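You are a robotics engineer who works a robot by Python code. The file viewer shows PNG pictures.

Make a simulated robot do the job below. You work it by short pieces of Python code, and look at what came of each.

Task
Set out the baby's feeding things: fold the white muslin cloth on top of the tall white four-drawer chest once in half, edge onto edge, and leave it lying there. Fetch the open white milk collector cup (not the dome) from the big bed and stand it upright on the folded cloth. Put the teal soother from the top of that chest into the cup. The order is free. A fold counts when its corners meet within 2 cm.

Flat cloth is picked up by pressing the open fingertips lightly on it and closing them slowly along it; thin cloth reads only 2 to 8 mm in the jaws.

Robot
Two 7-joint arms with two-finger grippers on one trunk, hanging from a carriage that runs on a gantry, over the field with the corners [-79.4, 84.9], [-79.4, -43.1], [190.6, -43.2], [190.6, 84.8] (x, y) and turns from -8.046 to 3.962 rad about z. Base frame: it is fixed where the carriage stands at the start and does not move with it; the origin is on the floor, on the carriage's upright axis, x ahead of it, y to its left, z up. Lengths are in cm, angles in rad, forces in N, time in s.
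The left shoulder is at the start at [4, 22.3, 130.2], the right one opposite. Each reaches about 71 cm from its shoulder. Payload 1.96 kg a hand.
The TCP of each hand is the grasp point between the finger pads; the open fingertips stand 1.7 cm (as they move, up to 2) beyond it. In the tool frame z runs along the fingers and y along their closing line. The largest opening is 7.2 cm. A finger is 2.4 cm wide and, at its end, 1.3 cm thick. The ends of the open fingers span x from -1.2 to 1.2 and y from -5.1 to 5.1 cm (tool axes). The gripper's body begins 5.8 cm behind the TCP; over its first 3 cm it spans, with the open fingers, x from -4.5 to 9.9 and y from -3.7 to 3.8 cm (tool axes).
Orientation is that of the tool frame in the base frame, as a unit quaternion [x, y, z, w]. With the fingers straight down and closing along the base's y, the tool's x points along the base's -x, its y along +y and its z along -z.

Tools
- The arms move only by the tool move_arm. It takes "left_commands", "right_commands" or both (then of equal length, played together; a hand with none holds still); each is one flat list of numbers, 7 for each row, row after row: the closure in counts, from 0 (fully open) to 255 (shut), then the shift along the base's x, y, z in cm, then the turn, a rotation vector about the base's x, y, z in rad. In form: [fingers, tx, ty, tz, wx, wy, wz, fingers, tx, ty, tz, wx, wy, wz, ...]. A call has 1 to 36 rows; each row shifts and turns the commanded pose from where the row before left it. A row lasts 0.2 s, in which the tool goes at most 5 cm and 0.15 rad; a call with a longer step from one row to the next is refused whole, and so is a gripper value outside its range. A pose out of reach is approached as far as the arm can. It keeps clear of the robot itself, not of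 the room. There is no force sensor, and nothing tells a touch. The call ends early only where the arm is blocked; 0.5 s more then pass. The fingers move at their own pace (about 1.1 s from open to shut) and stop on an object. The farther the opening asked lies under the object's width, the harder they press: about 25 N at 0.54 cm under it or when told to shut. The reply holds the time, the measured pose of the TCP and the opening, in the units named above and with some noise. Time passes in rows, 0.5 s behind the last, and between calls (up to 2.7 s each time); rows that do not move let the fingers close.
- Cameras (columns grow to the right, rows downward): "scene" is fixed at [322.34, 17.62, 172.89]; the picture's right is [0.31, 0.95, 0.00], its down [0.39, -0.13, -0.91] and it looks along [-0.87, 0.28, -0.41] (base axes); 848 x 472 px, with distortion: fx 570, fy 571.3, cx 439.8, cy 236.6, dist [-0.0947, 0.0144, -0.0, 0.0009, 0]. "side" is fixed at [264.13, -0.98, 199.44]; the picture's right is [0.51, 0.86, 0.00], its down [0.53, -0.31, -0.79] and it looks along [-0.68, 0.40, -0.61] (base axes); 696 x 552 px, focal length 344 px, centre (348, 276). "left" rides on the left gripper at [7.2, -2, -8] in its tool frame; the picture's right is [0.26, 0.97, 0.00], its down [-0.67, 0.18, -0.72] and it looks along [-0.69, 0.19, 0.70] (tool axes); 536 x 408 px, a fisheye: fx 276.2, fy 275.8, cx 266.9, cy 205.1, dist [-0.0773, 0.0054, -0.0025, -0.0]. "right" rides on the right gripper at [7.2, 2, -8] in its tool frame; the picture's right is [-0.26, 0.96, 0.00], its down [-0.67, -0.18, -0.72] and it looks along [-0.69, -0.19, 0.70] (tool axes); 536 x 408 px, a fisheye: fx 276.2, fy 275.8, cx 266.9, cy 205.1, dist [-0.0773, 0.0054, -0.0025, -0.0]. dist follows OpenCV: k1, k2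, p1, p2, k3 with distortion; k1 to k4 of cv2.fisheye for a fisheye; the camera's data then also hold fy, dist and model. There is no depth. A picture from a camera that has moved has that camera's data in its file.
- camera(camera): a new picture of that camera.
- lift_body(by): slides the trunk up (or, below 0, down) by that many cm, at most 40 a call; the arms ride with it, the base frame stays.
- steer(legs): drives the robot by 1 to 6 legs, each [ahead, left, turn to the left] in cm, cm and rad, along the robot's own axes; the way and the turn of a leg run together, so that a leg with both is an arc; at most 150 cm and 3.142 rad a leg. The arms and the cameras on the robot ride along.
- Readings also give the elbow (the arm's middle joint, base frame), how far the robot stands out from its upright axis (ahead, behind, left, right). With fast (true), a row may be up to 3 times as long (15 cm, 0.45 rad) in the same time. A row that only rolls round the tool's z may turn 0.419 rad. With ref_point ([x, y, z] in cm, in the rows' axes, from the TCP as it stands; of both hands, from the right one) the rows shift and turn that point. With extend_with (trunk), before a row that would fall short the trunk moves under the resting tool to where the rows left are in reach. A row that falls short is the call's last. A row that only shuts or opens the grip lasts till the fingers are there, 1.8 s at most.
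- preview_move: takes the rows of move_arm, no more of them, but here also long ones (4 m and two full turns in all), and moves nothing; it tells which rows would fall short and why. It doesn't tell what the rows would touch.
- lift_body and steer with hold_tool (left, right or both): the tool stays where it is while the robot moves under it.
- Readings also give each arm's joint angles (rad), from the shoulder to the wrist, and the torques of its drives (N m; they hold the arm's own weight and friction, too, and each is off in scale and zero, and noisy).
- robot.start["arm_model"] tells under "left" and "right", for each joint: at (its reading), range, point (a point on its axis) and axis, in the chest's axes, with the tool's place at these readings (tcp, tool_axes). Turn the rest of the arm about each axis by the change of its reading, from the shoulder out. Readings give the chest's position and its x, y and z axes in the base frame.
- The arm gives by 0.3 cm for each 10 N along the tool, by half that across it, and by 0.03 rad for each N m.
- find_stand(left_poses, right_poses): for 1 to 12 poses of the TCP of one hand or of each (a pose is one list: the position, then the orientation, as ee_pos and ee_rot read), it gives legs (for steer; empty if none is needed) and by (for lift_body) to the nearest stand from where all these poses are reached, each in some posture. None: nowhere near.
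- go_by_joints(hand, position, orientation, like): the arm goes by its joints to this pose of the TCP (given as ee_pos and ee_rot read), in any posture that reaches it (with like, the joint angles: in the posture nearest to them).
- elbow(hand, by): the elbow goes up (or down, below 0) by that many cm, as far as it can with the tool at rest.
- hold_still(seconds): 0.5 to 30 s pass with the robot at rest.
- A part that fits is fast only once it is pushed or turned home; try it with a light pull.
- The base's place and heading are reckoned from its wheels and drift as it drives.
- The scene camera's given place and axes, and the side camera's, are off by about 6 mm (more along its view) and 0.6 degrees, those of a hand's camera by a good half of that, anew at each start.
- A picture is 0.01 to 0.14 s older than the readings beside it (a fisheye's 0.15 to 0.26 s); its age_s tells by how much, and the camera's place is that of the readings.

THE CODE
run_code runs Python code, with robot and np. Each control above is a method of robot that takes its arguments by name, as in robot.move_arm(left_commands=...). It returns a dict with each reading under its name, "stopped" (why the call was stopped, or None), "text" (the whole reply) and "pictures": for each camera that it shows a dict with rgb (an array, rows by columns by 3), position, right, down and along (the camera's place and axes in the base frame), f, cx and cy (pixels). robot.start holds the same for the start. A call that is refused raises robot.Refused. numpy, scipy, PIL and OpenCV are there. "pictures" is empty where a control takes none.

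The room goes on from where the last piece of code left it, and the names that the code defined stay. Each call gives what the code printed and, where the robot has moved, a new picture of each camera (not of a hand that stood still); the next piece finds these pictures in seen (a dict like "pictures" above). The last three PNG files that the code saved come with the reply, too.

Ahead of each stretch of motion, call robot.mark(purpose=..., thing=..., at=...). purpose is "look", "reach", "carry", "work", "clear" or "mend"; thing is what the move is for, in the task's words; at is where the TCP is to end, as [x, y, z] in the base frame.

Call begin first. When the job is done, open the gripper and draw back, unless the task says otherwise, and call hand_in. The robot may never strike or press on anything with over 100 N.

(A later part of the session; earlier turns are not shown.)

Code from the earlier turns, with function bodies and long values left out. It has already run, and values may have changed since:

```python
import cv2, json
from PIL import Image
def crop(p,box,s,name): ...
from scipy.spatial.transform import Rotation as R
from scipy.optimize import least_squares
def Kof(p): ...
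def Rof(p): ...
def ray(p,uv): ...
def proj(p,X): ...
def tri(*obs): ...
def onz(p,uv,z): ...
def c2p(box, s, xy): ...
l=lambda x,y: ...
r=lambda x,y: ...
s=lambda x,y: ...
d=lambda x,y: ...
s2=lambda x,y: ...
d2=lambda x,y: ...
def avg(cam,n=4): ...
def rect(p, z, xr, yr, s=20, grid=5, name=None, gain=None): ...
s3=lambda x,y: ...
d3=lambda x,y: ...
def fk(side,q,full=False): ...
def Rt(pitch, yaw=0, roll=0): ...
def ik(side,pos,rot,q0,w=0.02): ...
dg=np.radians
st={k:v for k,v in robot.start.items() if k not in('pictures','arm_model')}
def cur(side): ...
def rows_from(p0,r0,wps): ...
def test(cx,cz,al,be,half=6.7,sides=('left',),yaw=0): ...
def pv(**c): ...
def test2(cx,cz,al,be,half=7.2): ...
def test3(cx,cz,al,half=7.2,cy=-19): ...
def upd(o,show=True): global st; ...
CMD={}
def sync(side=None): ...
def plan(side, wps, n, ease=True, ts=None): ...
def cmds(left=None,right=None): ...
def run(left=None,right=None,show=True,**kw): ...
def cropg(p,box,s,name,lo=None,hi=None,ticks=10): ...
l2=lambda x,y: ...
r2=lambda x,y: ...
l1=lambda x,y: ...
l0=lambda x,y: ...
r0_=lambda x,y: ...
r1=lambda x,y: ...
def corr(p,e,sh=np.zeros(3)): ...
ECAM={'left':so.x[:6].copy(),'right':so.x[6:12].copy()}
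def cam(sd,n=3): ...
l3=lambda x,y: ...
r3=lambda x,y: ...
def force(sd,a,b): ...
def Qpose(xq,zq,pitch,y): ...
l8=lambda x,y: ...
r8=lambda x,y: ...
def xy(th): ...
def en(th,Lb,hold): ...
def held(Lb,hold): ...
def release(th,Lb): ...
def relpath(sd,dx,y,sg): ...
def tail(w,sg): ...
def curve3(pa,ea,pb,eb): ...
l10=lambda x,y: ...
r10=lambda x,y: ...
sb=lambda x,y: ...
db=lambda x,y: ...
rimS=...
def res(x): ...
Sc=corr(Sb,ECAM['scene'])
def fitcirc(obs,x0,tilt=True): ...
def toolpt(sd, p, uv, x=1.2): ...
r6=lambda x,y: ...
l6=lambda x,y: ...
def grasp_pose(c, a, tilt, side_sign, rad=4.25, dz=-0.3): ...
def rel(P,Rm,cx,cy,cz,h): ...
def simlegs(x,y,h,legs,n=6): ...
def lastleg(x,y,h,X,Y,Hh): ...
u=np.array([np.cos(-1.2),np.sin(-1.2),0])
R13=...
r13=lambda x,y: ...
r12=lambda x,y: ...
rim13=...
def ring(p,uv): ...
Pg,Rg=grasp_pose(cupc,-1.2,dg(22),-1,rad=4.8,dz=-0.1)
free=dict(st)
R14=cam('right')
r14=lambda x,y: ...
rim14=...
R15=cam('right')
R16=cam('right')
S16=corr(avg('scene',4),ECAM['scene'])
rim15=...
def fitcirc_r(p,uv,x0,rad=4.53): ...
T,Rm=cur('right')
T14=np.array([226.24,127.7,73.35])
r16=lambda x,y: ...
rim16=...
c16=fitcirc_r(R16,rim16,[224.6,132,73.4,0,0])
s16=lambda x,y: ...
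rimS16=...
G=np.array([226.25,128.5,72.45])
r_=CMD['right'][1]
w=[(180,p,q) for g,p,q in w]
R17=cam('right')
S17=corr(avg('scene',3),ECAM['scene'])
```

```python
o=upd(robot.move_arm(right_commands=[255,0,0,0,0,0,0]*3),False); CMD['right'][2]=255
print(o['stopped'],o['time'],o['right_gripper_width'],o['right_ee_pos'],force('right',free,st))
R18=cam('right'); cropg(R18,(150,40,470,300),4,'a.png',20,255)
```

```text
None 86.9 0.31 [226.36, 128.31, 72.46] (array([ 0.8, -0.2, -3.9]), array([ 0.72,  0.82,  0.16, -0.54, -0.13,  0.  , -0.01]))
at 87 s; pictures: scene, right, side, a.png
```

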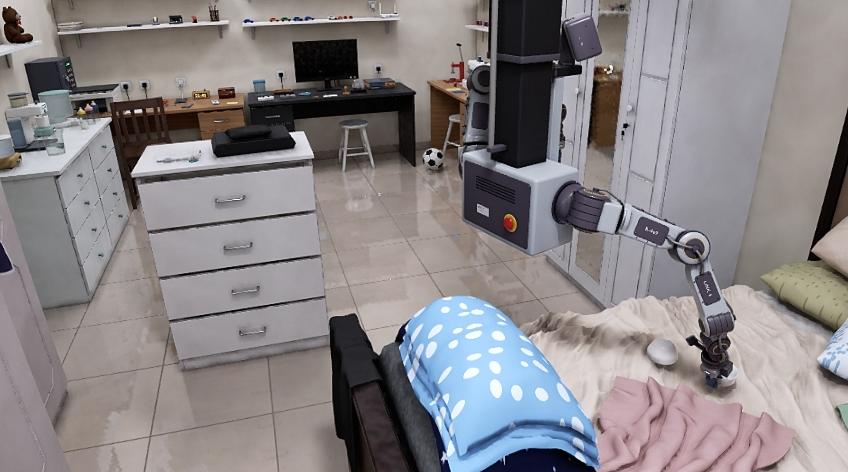

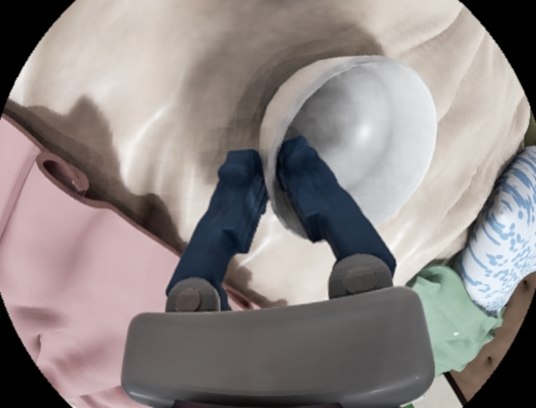

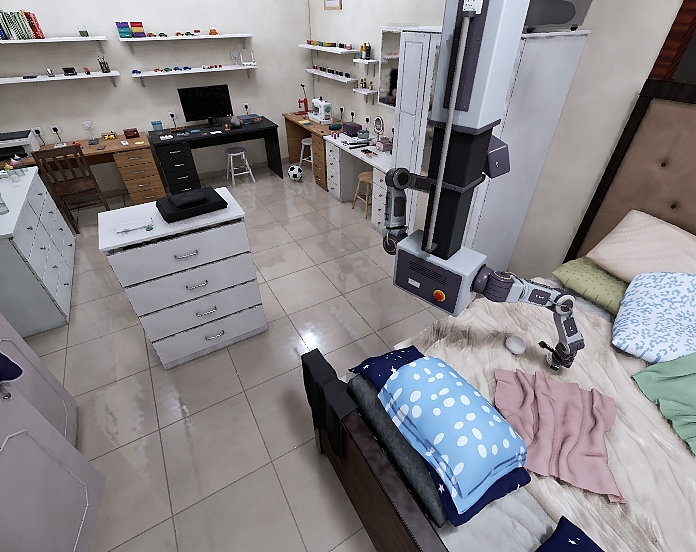

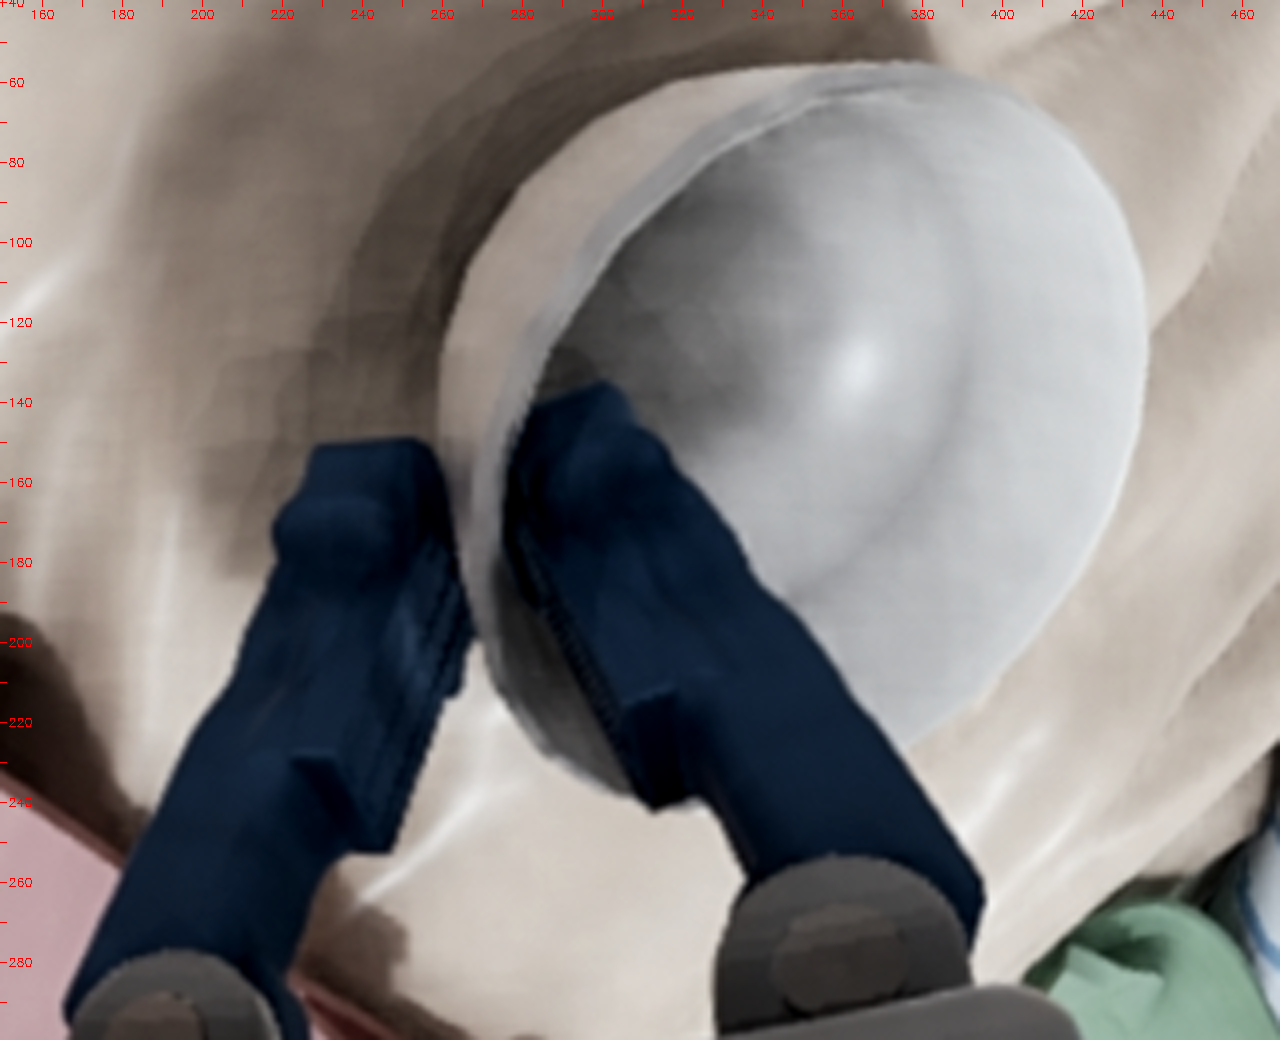

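```python
p,r_,_=CMD['right']
w=plan('right',[(p+[0,0,5],r_,255)],7)
robot.mark(purpose='carry',thing='open white milk collector cup',at=list((p+[0,0,5]).round(1)))
run(None,w)
R19=cam('right'); cropg(R19,(150,40,470,300),4,'a.png',20,255); S19=corr(avg('scene',4),ECAM['scene']); D19=corr(avg('side',4),ECAM['side'])
Image.fromarray(np.hstack([cropg(S19,(685,315,760,395),10,None),cropg(D19,(530,315,590,380),12.31,None)[:800]])).save('b.png')
```

```text
t 88.7 stopped None chest [188.78, 82.35, 120.63]
right [226.38 128.36  77.46] err [ 0.13 -0.14  0.01] [-0.002 -0.     0.   ] w 0.31 
  q [1.581, 0.759, -0.326, 1.332, -0.586, 0.051, 0.848] 
  tq [9.38, -0.01, -1.02, -1.84, -0.68, 0.21, 0.05]
["right joints allow a turn about the tool's z of: [2.793, -6.283]"]
at 89 s; pictures: scene, right, side, a.png, b.png
```

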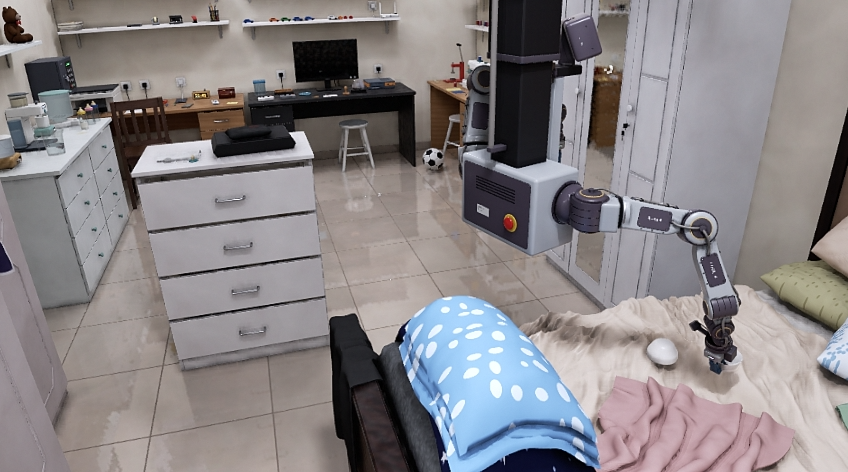

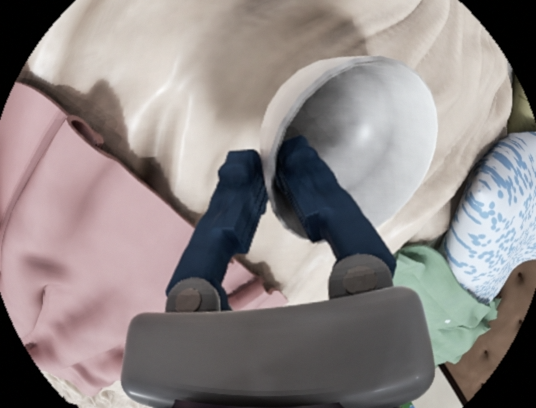

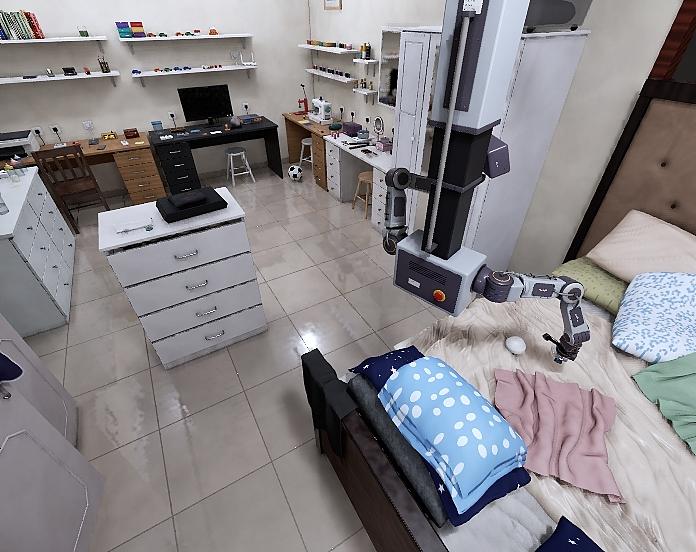

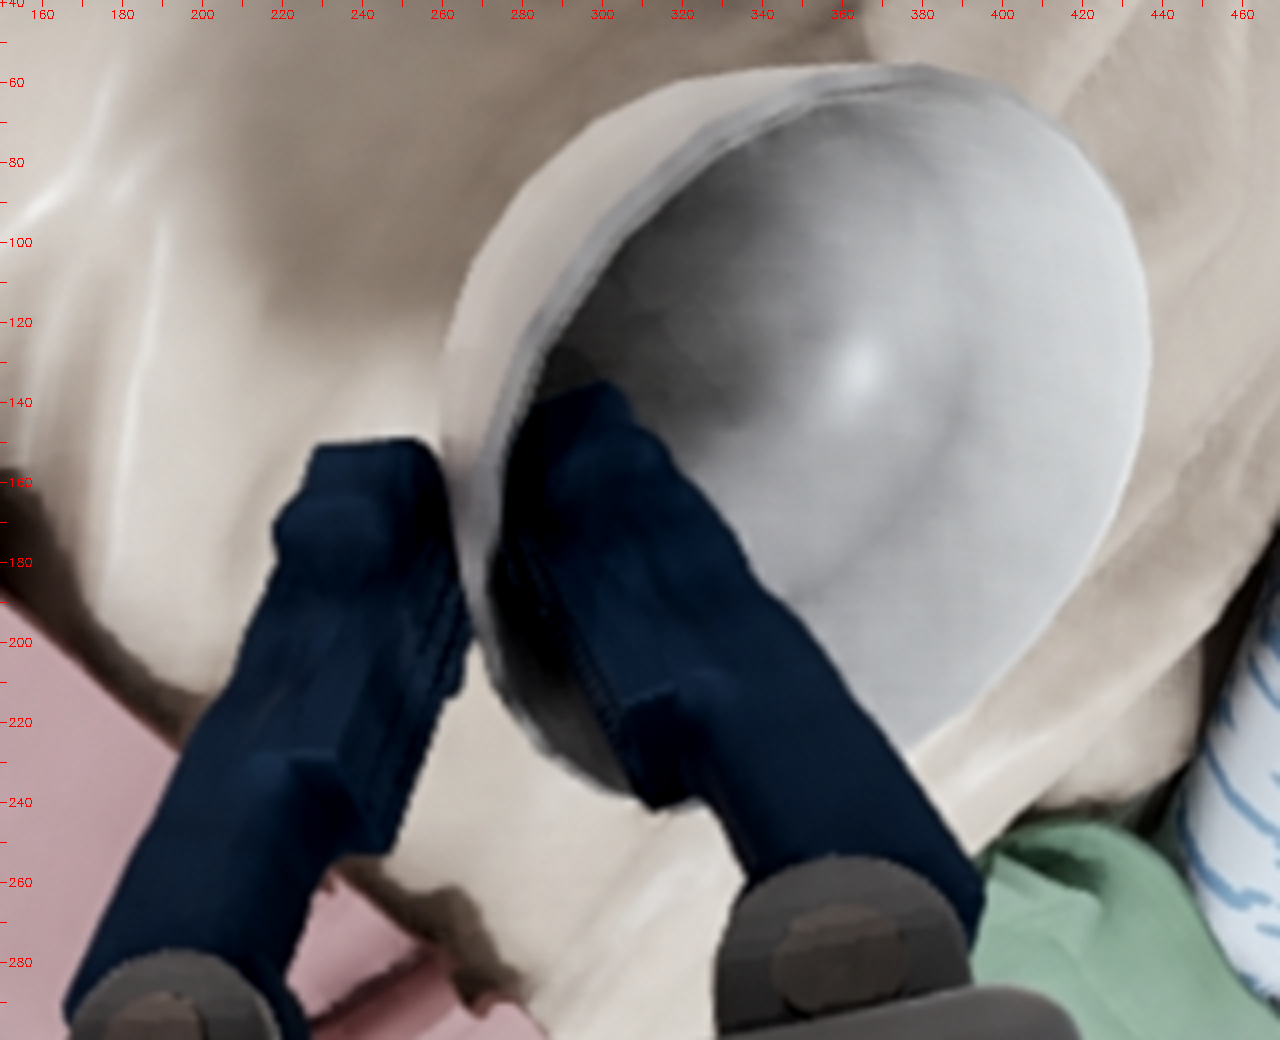

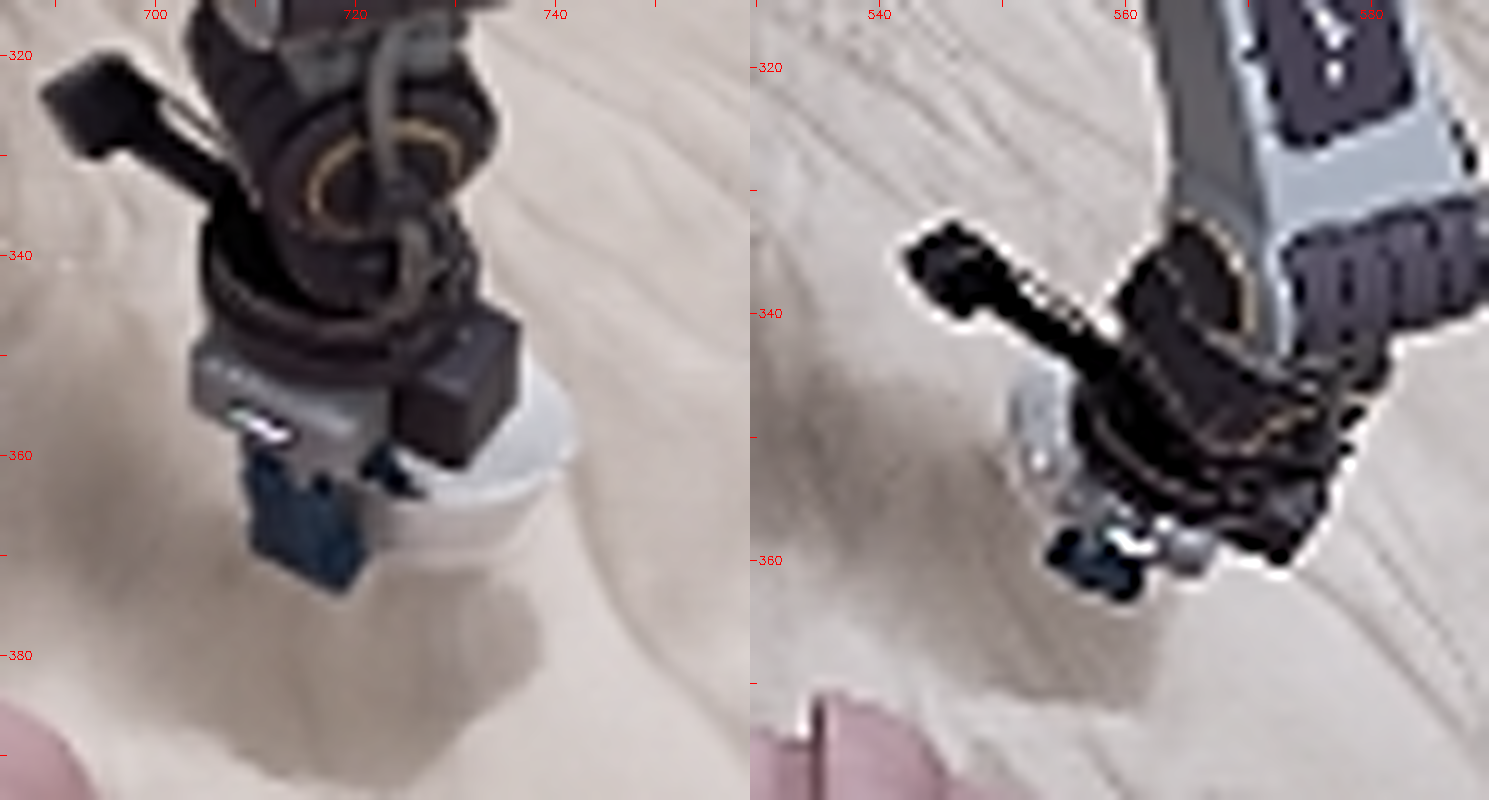

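```python
rim19=np.array([r14(*p) for p in [(910,63),(1000,90),(1075,145),(1128,235),(1152,345),(1138,470),(1088,580),(1000,680),(920,748),(610,790),(545,752),(495,680),(472,560),(480,450),(520,345),(600,220),(700,128),(810,78)]])
def cup_in_tool(p,uv):
    T,Rm=cur('right'); c,e=fitcirc_r(p,uv,list(T+Rm.apply([0,4.5,0.5]))+[0,0]); n=np.array([c[3],c[4],1]);n/=np.linalg.norm(n)
    return Rm.inv().apply(c[:3]-T),Rm.inv().apply(n),c,e
ct,nt,c,e=cup_in_tool(R19,rim19); print(ct.round(2),nt.round(3),c,e)
rim17=np.array([r14(*p) for p in [(895,48),(975,72),(1050,125),(1105,210),(1130,320),(1117,450),(1070,570),(990,660),(925,712),(690,790),(600,772),(545,740),(500,660),(485,540),(495,440),(540,320),(610,205),(700,118),(800,65)]])
print('standing',fitcirc_r(R17,rim17,[224.6,132.8,73.3,0,0]))
ch=np.array(st['chest position']); h=np.arctan2(st['chest axes'][0][1],st['chest axes'][0][0]); Zh=R.from_euler('z',h); print(h)
def world(prel,Rrel): return ch+Zh.apply(prel),Zh*Rrel
TILT=dg(19)
Rplace_rel=Rt(0,-np.pi/2,TILT)
for X,Y in ((99,-30),(101,-33),(103,-30)):
    seq=[([33,-40,-25],Rplace_rel),([35,-22,-3],Rplace_rel),([X-60.6,Y+19.3,-7],Rplace_rel),([X-60.6,Y+19.3,-13.5],Rplace_rel),([X-62,Y+17,-6],Rt(0,-np.pi/2,0.15)),([X-62.9,Y+12.85,-14.6],Rt(0,-np.pi/2,0)),([X-60,Y+16,-6],Rt(0,-np.pi/2,0)),([X-55.9,Y+19.3,-13.5],Rt(0,-np.pi/2,0)),([X-60,Y+12,3],Rt(0,-np.pi/2,0))]
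    w=[(255,)+world(np.array(p,float),r_) for p,r_ in seq]
    print(X,Y,pv(**cmds(None,w)))
```

```text
[-0.04  4.52  0.8 ] [ 0.059  0.307 -0.95 ] [ 2.24793e+02  1.32561e+02  7.84110e+01 -2.80000e-02 -8.70000e-02] 0.1
standing (array([ 2.24679e+02,  1.32782e+02,  7.31740e+01, -3.60000e-02,
       -4.00000e-02]), np.float64(0.19))
1.877051600279787
99 -30 every row is in reach
101 -33 every row is in reach
103 -30 every row is in reach
at 89 s; pictures: scene, side
```

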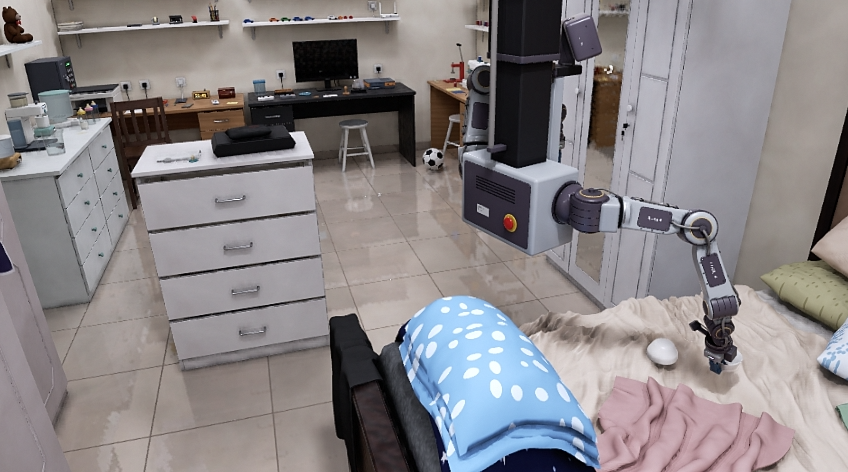

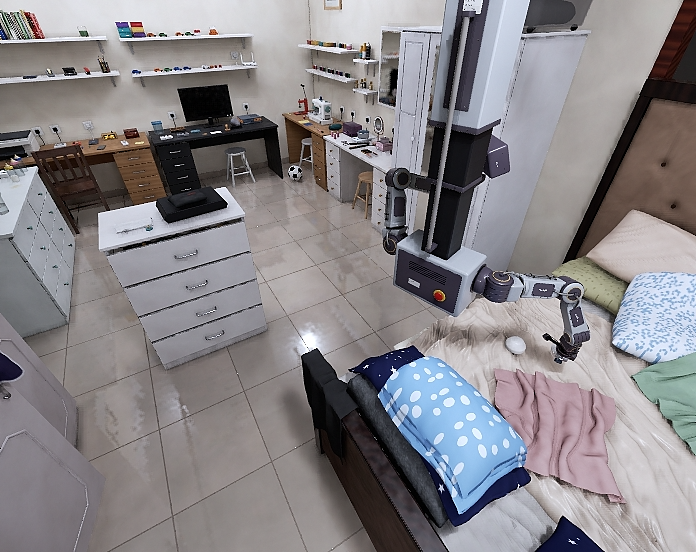

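```python
Pa,Ra=world(np.array([33,-43,-27.]),Rplace_rel); Pb,Rb=world(np.array([35,-19,-3.]),Rplace_rel)
w=plan('right',[(Pa,Ra,255),(Pb,Rb,255)],20)
m=pv(**cmds(None,w)); print(m)
if m.startswith('every'):
    robot.mark(purpose='carry',thing='open white milk collector cup',at=list(Pb.round(1)))
    run(None,w)
    R20=cam('right'); print(np.abs(R20['rgb'][70:200,300:420].astype(float)-R19['rgb'][70:200,300:420]).mean())
    im=R20['rgb'].copy()
    for x,y in rim19: cv2.circle(im,(int(round(x)),int(round(y))),1,(255,0,0),-1)
    cropg({'rgb':im},(150,40,470,300),3,'a.png')
```

```text
every row is in reach
t 94.4 stopped None chest [188.78, 82.35, 120.61]
right [196.43 121.04 117.66] err [ 0.09 -0.41  0.03] [-0.004  0.001 -0.001] w 0.31 
  q [2.674, 0.689, 1.093, 2.159, 1.283, -0.51, 1.403] 
  tq [7.82, -2.01, 5.35, -4.53, -0.24, 0.23, 0.1]
["right joints allow a turn about the tool's z of: [1.571, -4.363]"]
13.900213675213676
at 94 s; pictures: scene, right, side, a.png
```

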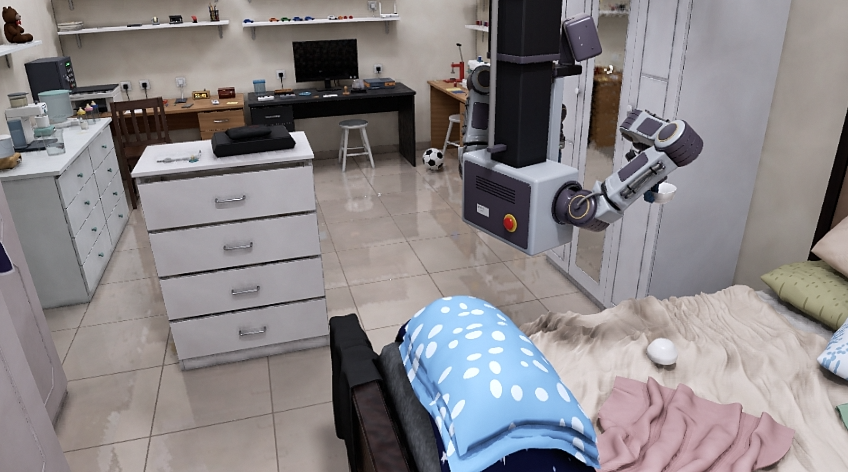

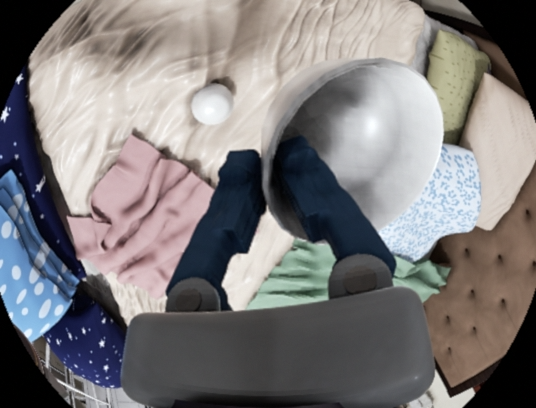

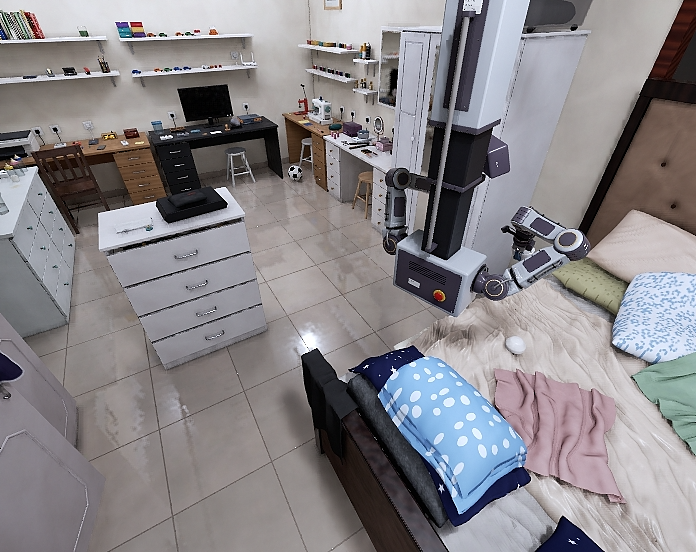

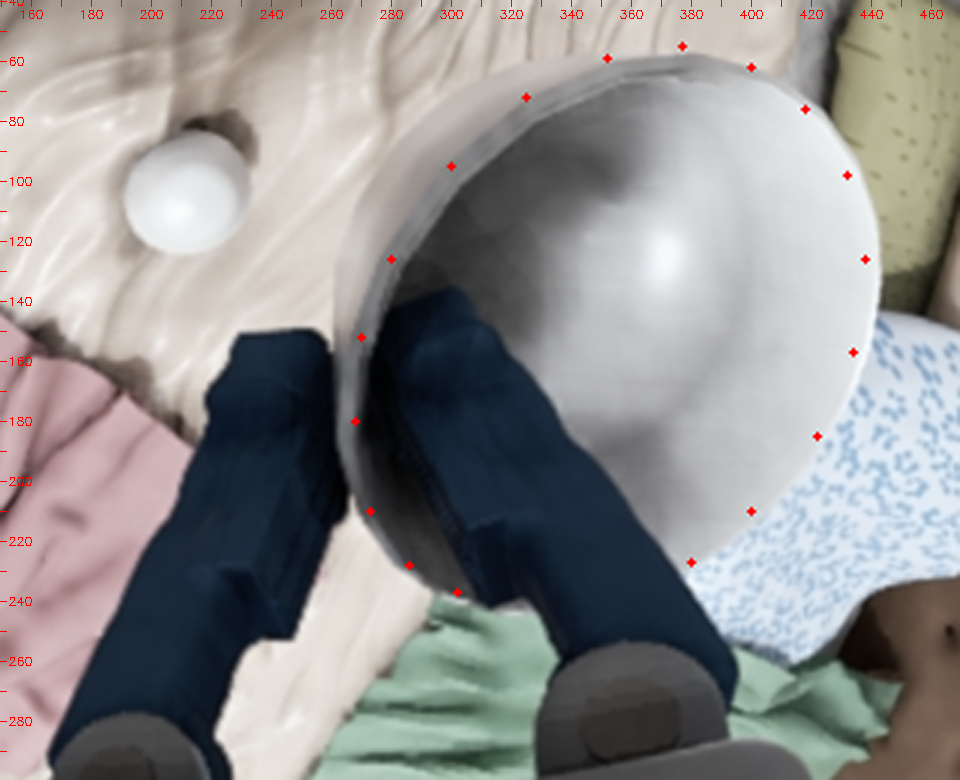

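```python
x0,y0=st['chest position'][:2]
l1_=lastleg(x0,y0,h,152,30,2.55); e1=simlegs(x0,y0,h,[l1_])[-1]
l2_=lastleg(*e1,122,-12,3.0); e2=simlegs(*e1,[l2_])[-1]
l3_=lastleg(*e2,100,-31,np.pi); legs=[l1_,l2_,l3_]; print(legs)
for x,y,hh in simlegs(x0,y0,h,legs,3):
    Z=R.from_euler('z',hh); print(round(x),round(y),round(hh,2),'cup',([x,y]+Z.apply([44,-19,0])[:2]).round(0),'left',([x,y]+Z.apply([37,19,0])[:2]).round(0),'lsh',([x,y]+Z.apply([0,36,0])[:2]).round(0))
robot.mark(purpose='carry',thing='open white milk collector cup',at=[65,-12,117.6])
o=upd(robot.steer(legs=legs))
```

```text
[[-20.2, 62.0, 0.673], [13.0, 50.4, 0.45], [20.6, 20.5, 0.142]]
173 68 2.1 cup [167. 115.] left [138.  90.] lsh [142.  50.]
160 50 2.33 cup [144.  95.] left [121.  64.] lsh [134.  25.]
152 30 2.55 cup [126.  70.] left [111.  35.] lsh [132.   0.]
140 18 2.7 cup [108.  54.] left [98. 16.] lsh [125. -15.]
130 3 2.85 cup [93. 34.] left [89. -4.] lsh [120. -31.]
122 -12 3.0 cup [81. 13.] left [ 83. -26.] lsh [117. -48.]
114 -18 3.05 cup [72.  5.] left [ 76. -33.] lsh [111. -54.]
107 -24 3.09 cup [64. -3.] left [ 69. -42.] lsh [105. -60.]
100 -31 3.14 cup [ 56. -12.] left [ 63. -50.] lsh [100. -67.]
time: 102.3
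left_ee_pos: [67.86, -49.67, 117.09]
left_ee_rot: [1.0, 0.002, 0.002, 0.001]
left_gripper_width: 3.43
left_joint angles: [2.962, 0.307, 0.483, 2.037, 0.672, -0.979, -0.129]
left_joint torques: [7.78, -1.32, 1.49, -3.54, -0.04, 0.04, 0.19]
left_elbow: [89.75, -59.54, 144.93]
right_ee_pos: [65.89, -11.59, 117.53]
right_ee_rot: [0.698, -0.697, -0.115, 0.116]
right_gripper_width: 0.31
right_joint angles: [2.674, 0.688, 1.093, 2.157, 1.283, -0.51, 1.403]
right_joint torques: [8.49, -1.28, 4.91, -4.08, -0.26, 0.39, 0.11]
right_elbow: [85.64, 6.51, 139.71]
trunk travel left (down, up): [-52.9, 31.1]
robot x, y, heading: [100.14, -30.66, -3.137]
stands out: [37.4, 9.4, 35.4, 43.8]
chest position: [100.67, -30.42, 120.53]
chest axes: [[-1.0, -0.0024, -0.0003], [0.0024, -1.0, -0.0002], [-0.0003, -0.0002, 1.0]]
at 102 s; pictures: scene, right, left, side
```

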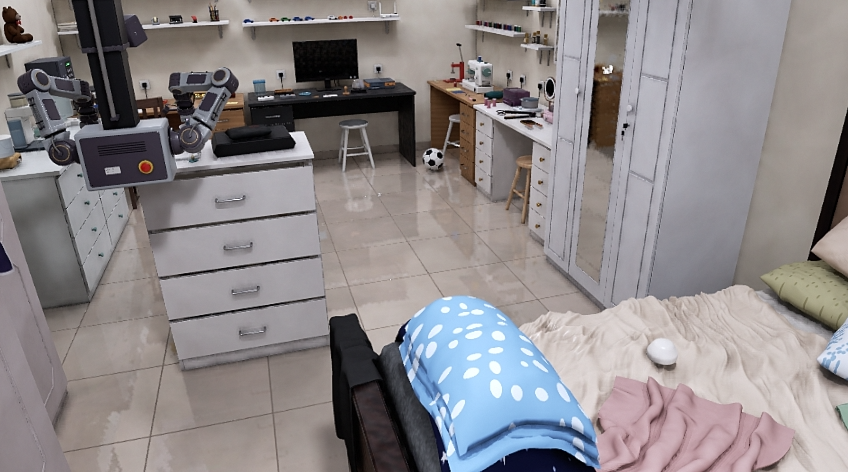

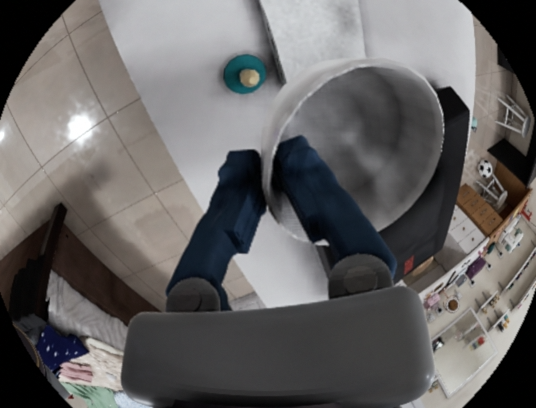

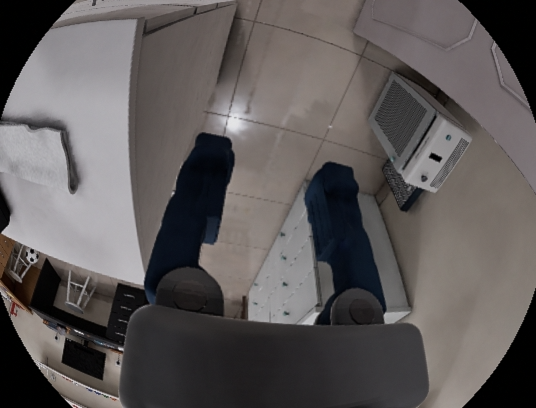

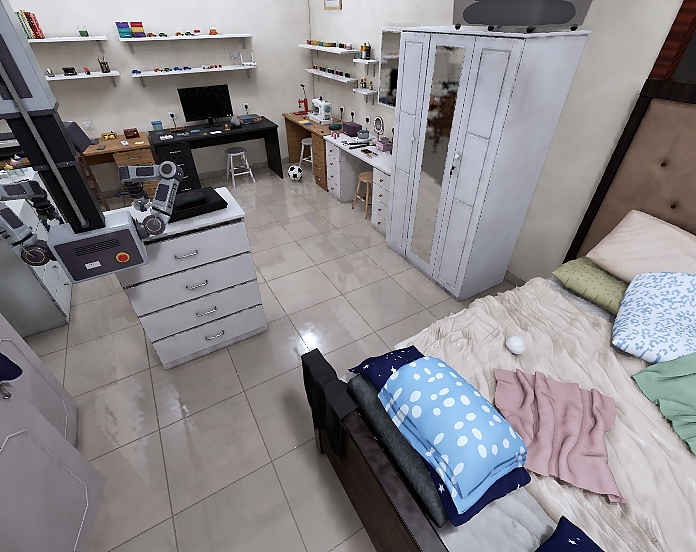

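```python
sync()
R21=cam('right',4);L21=cam('left',4)
cropg(R21,(200,0,470,270),4.5,'a.png',20,240); cropg(L21,(0,90,130,230),7,'b.png',20,220)
a=rect(L21,103.8,(44,75),(-40,-5),20,gain=(40,220)); b=rect(R21,103.6,(44,75),(-40,-5),20,gain=(60,230))
Image.fromarray(np.hstack([a,b])).save('c.png')
```

```text
at 102 s; pictures: a.png, b.png, c.png
```

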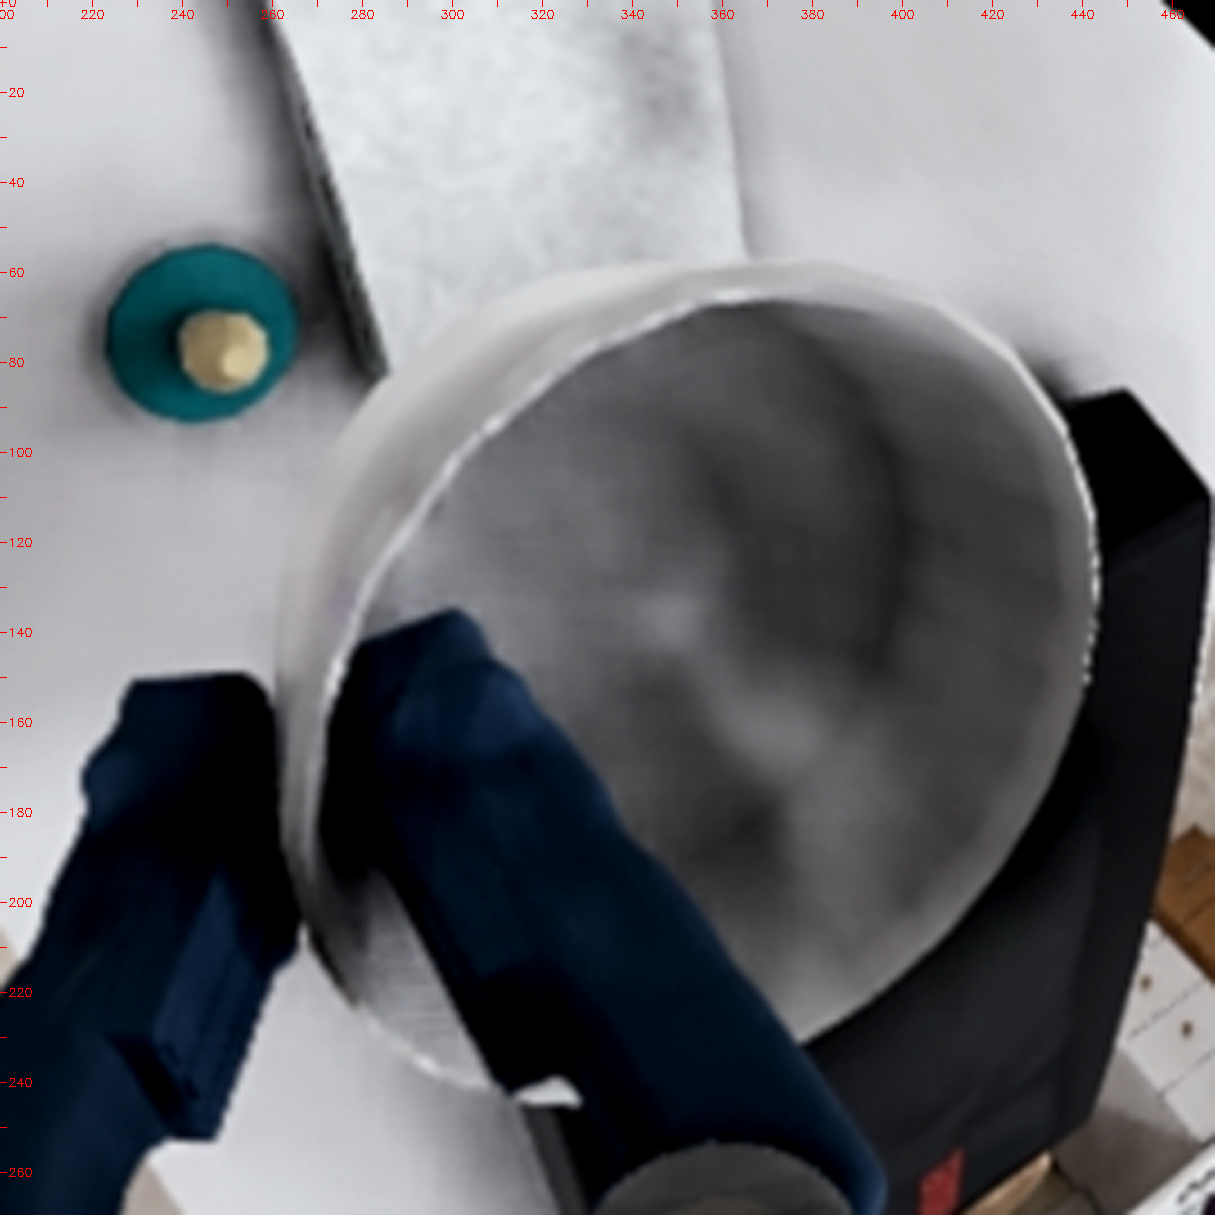

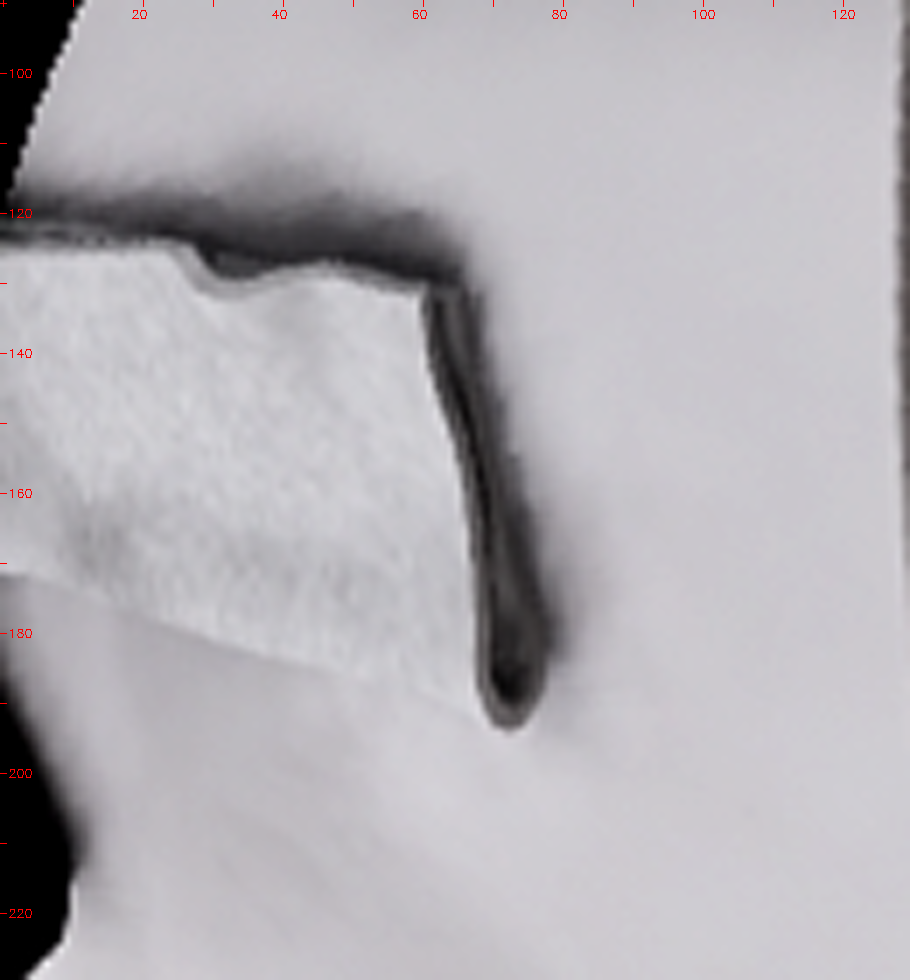

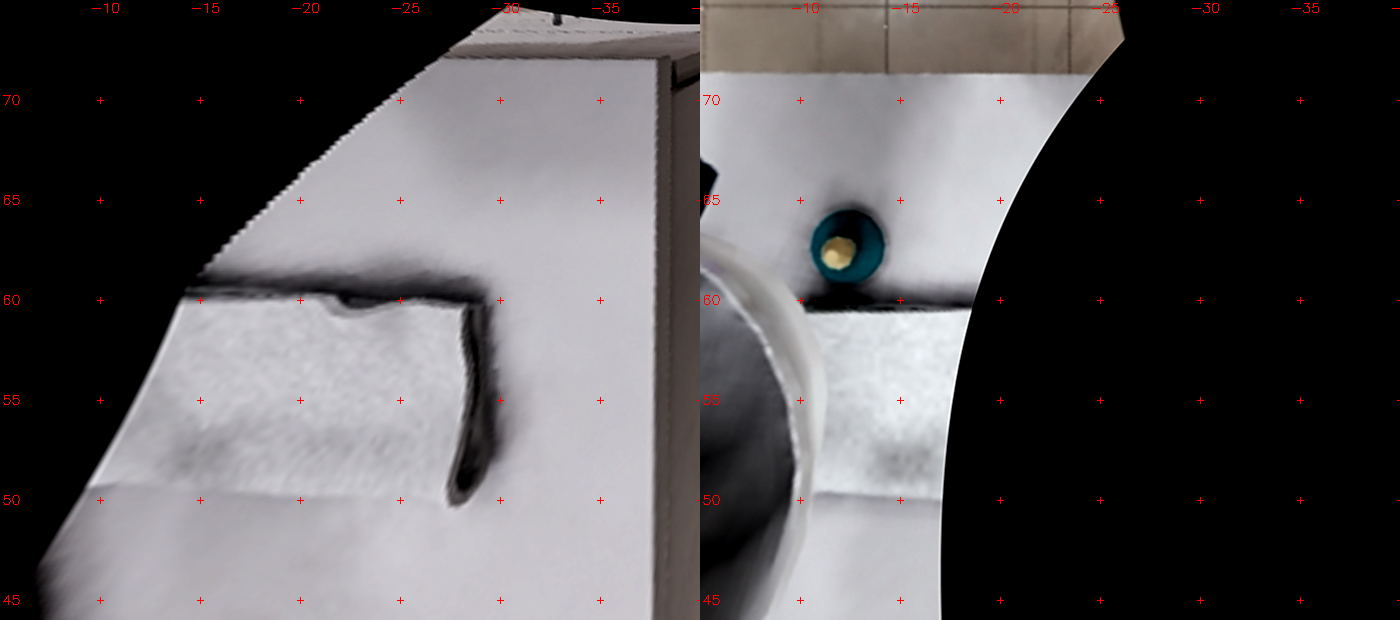

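```python
r21=lambda x,y:c2p((200,0),4.5,(x,y))
rim21=np.array([r21(*p) for p in [(825,262),(925,295),(1010,355),(1070,440),(1101,550),(1090,680),(1050,800),(975,905),(890,992),(820,1040),(560,1106),(490,1094),(420,1068),(350,1005),(305,925),(295,810),(310,680),(360,560),(440,445),(560,350),(690,288)]])
ct,nt,c,e=cup_in_tool(R21,rim21); print(ct.round(2),nt.round(3),c,e,cur('right'))
# same fit on the standing cup, in the tool frame of that moment
c17,_=fitcirc_r(R17,rim17,[224.6,132.8,73.3,0,0]); n17=np.array([c17[3],c17[4],1]); n17/=np.linalg.norm(n17)
print(Rg.inv().apply(n17).round(3),Rg.inv().apply([0,0,1]).round(3))
pts=onz(R21,[r21(205,245),r21(298,335),r21(195,421),r21(107,340),r21(135,275),r21(265,392)],103.4); print(least_squares(lambda v:np.hypot(pts[:,0]-v[0],pts[:,1]-v[1])-v[2],[62.7,-12.5,2]).x, onz(R21,r21(232,362),105.7))
S21=corr(avg('scene',4),ECAM['scene']); cropg(S21,(160,90,240,175),10,'a.png')
```

```text
[-0.15  4.67  0.45] [ 0.038  0.261 -0.965] [ 6.13270e+01 -1.14510e+01  1.18612e+02  6.40000e-02 -3.70000e-02] 0.07 (array([ 65.89, -11.59, 117.53]), Rotation.from_matrix(array([[ 0.0016265 , -0.94662167, -0.32234264],
                            [-0.999998  , -0.00116436, -0.0016265 ],
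                            [ 0.00116436,  0.32234464, -0.94662167]])))
[ 0.048  0.352 -0.935] [ 0.     0.375 -0.927]
[ 62.60237755 -12.31441377   1.82089242] [ 62.69438007 -12.27923232 105.7       ]
at 102 s; pictures: a.png
```

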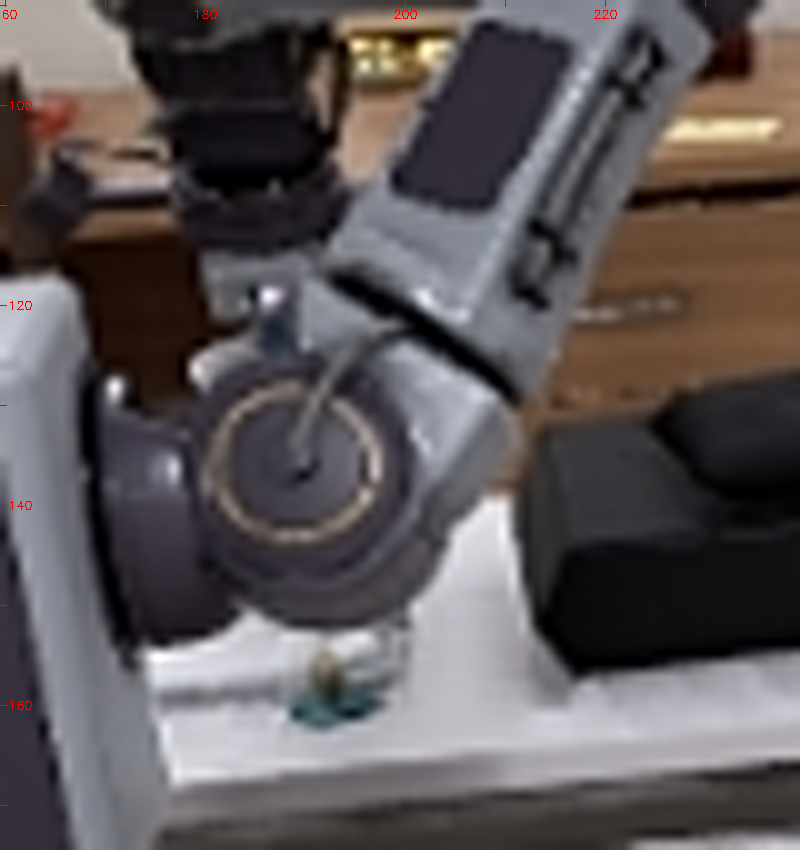

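```python
Rp=Rt(0,np.pi/2,dg(16)); print(Rp.apply([0,4.22,0.45]).round(2),(Rp*CMD['right'][1].inv()).as_rotvec().round(3))
Ph=np.array([60.2,-19.0,108.4])
w=plan('right',[(np.array([61.6,-17.3,113.2]),Rp,255),(Ph,Rp,255)],11)
m=pv(**cmds(None,w)); print(m)
if m.startswith('every'):
    robot.mark(purpose='carry',thing='open white milk collector cup',at=[60.2,-19,107.2])
    run(None,w); free=dict(st)
    R22=cam('right');L22=cam('left',4)
    cropg(R22,(170,0,490,290),3.5,'a.png',20,240); cropg(L22,(0,70,130,220),7,'b.png',20,220)
    S22=corr(avg('scene',4),ECAM['scene']); cropg(S22,(160,110,230,175),10,'c.png')
```

```text
[-4.18  0.    0.73] [ 0.001 -0.049 -0.002]
every row is in reach
t 105.0 stopped None chest [100.62, -30.54, 120.68]
right [ 60.05 -19.02 108.43] err [-0.15 -0.02  0.03] [-0.002  0.003 -0.003] w 0.31 
  q [2.334, 0.358, 1.031, 1.916, 1.084, -0.304, 1.515] 
  tq [10.95, 1.41, 5.35, -3.06, -0.18, 0.39, 0.07]
["right joints allow a turn about the tool's z of: [1.571, -4.887]"]
at 105 s; pictures: scene, right, side, a.png, b.png, c.png
```

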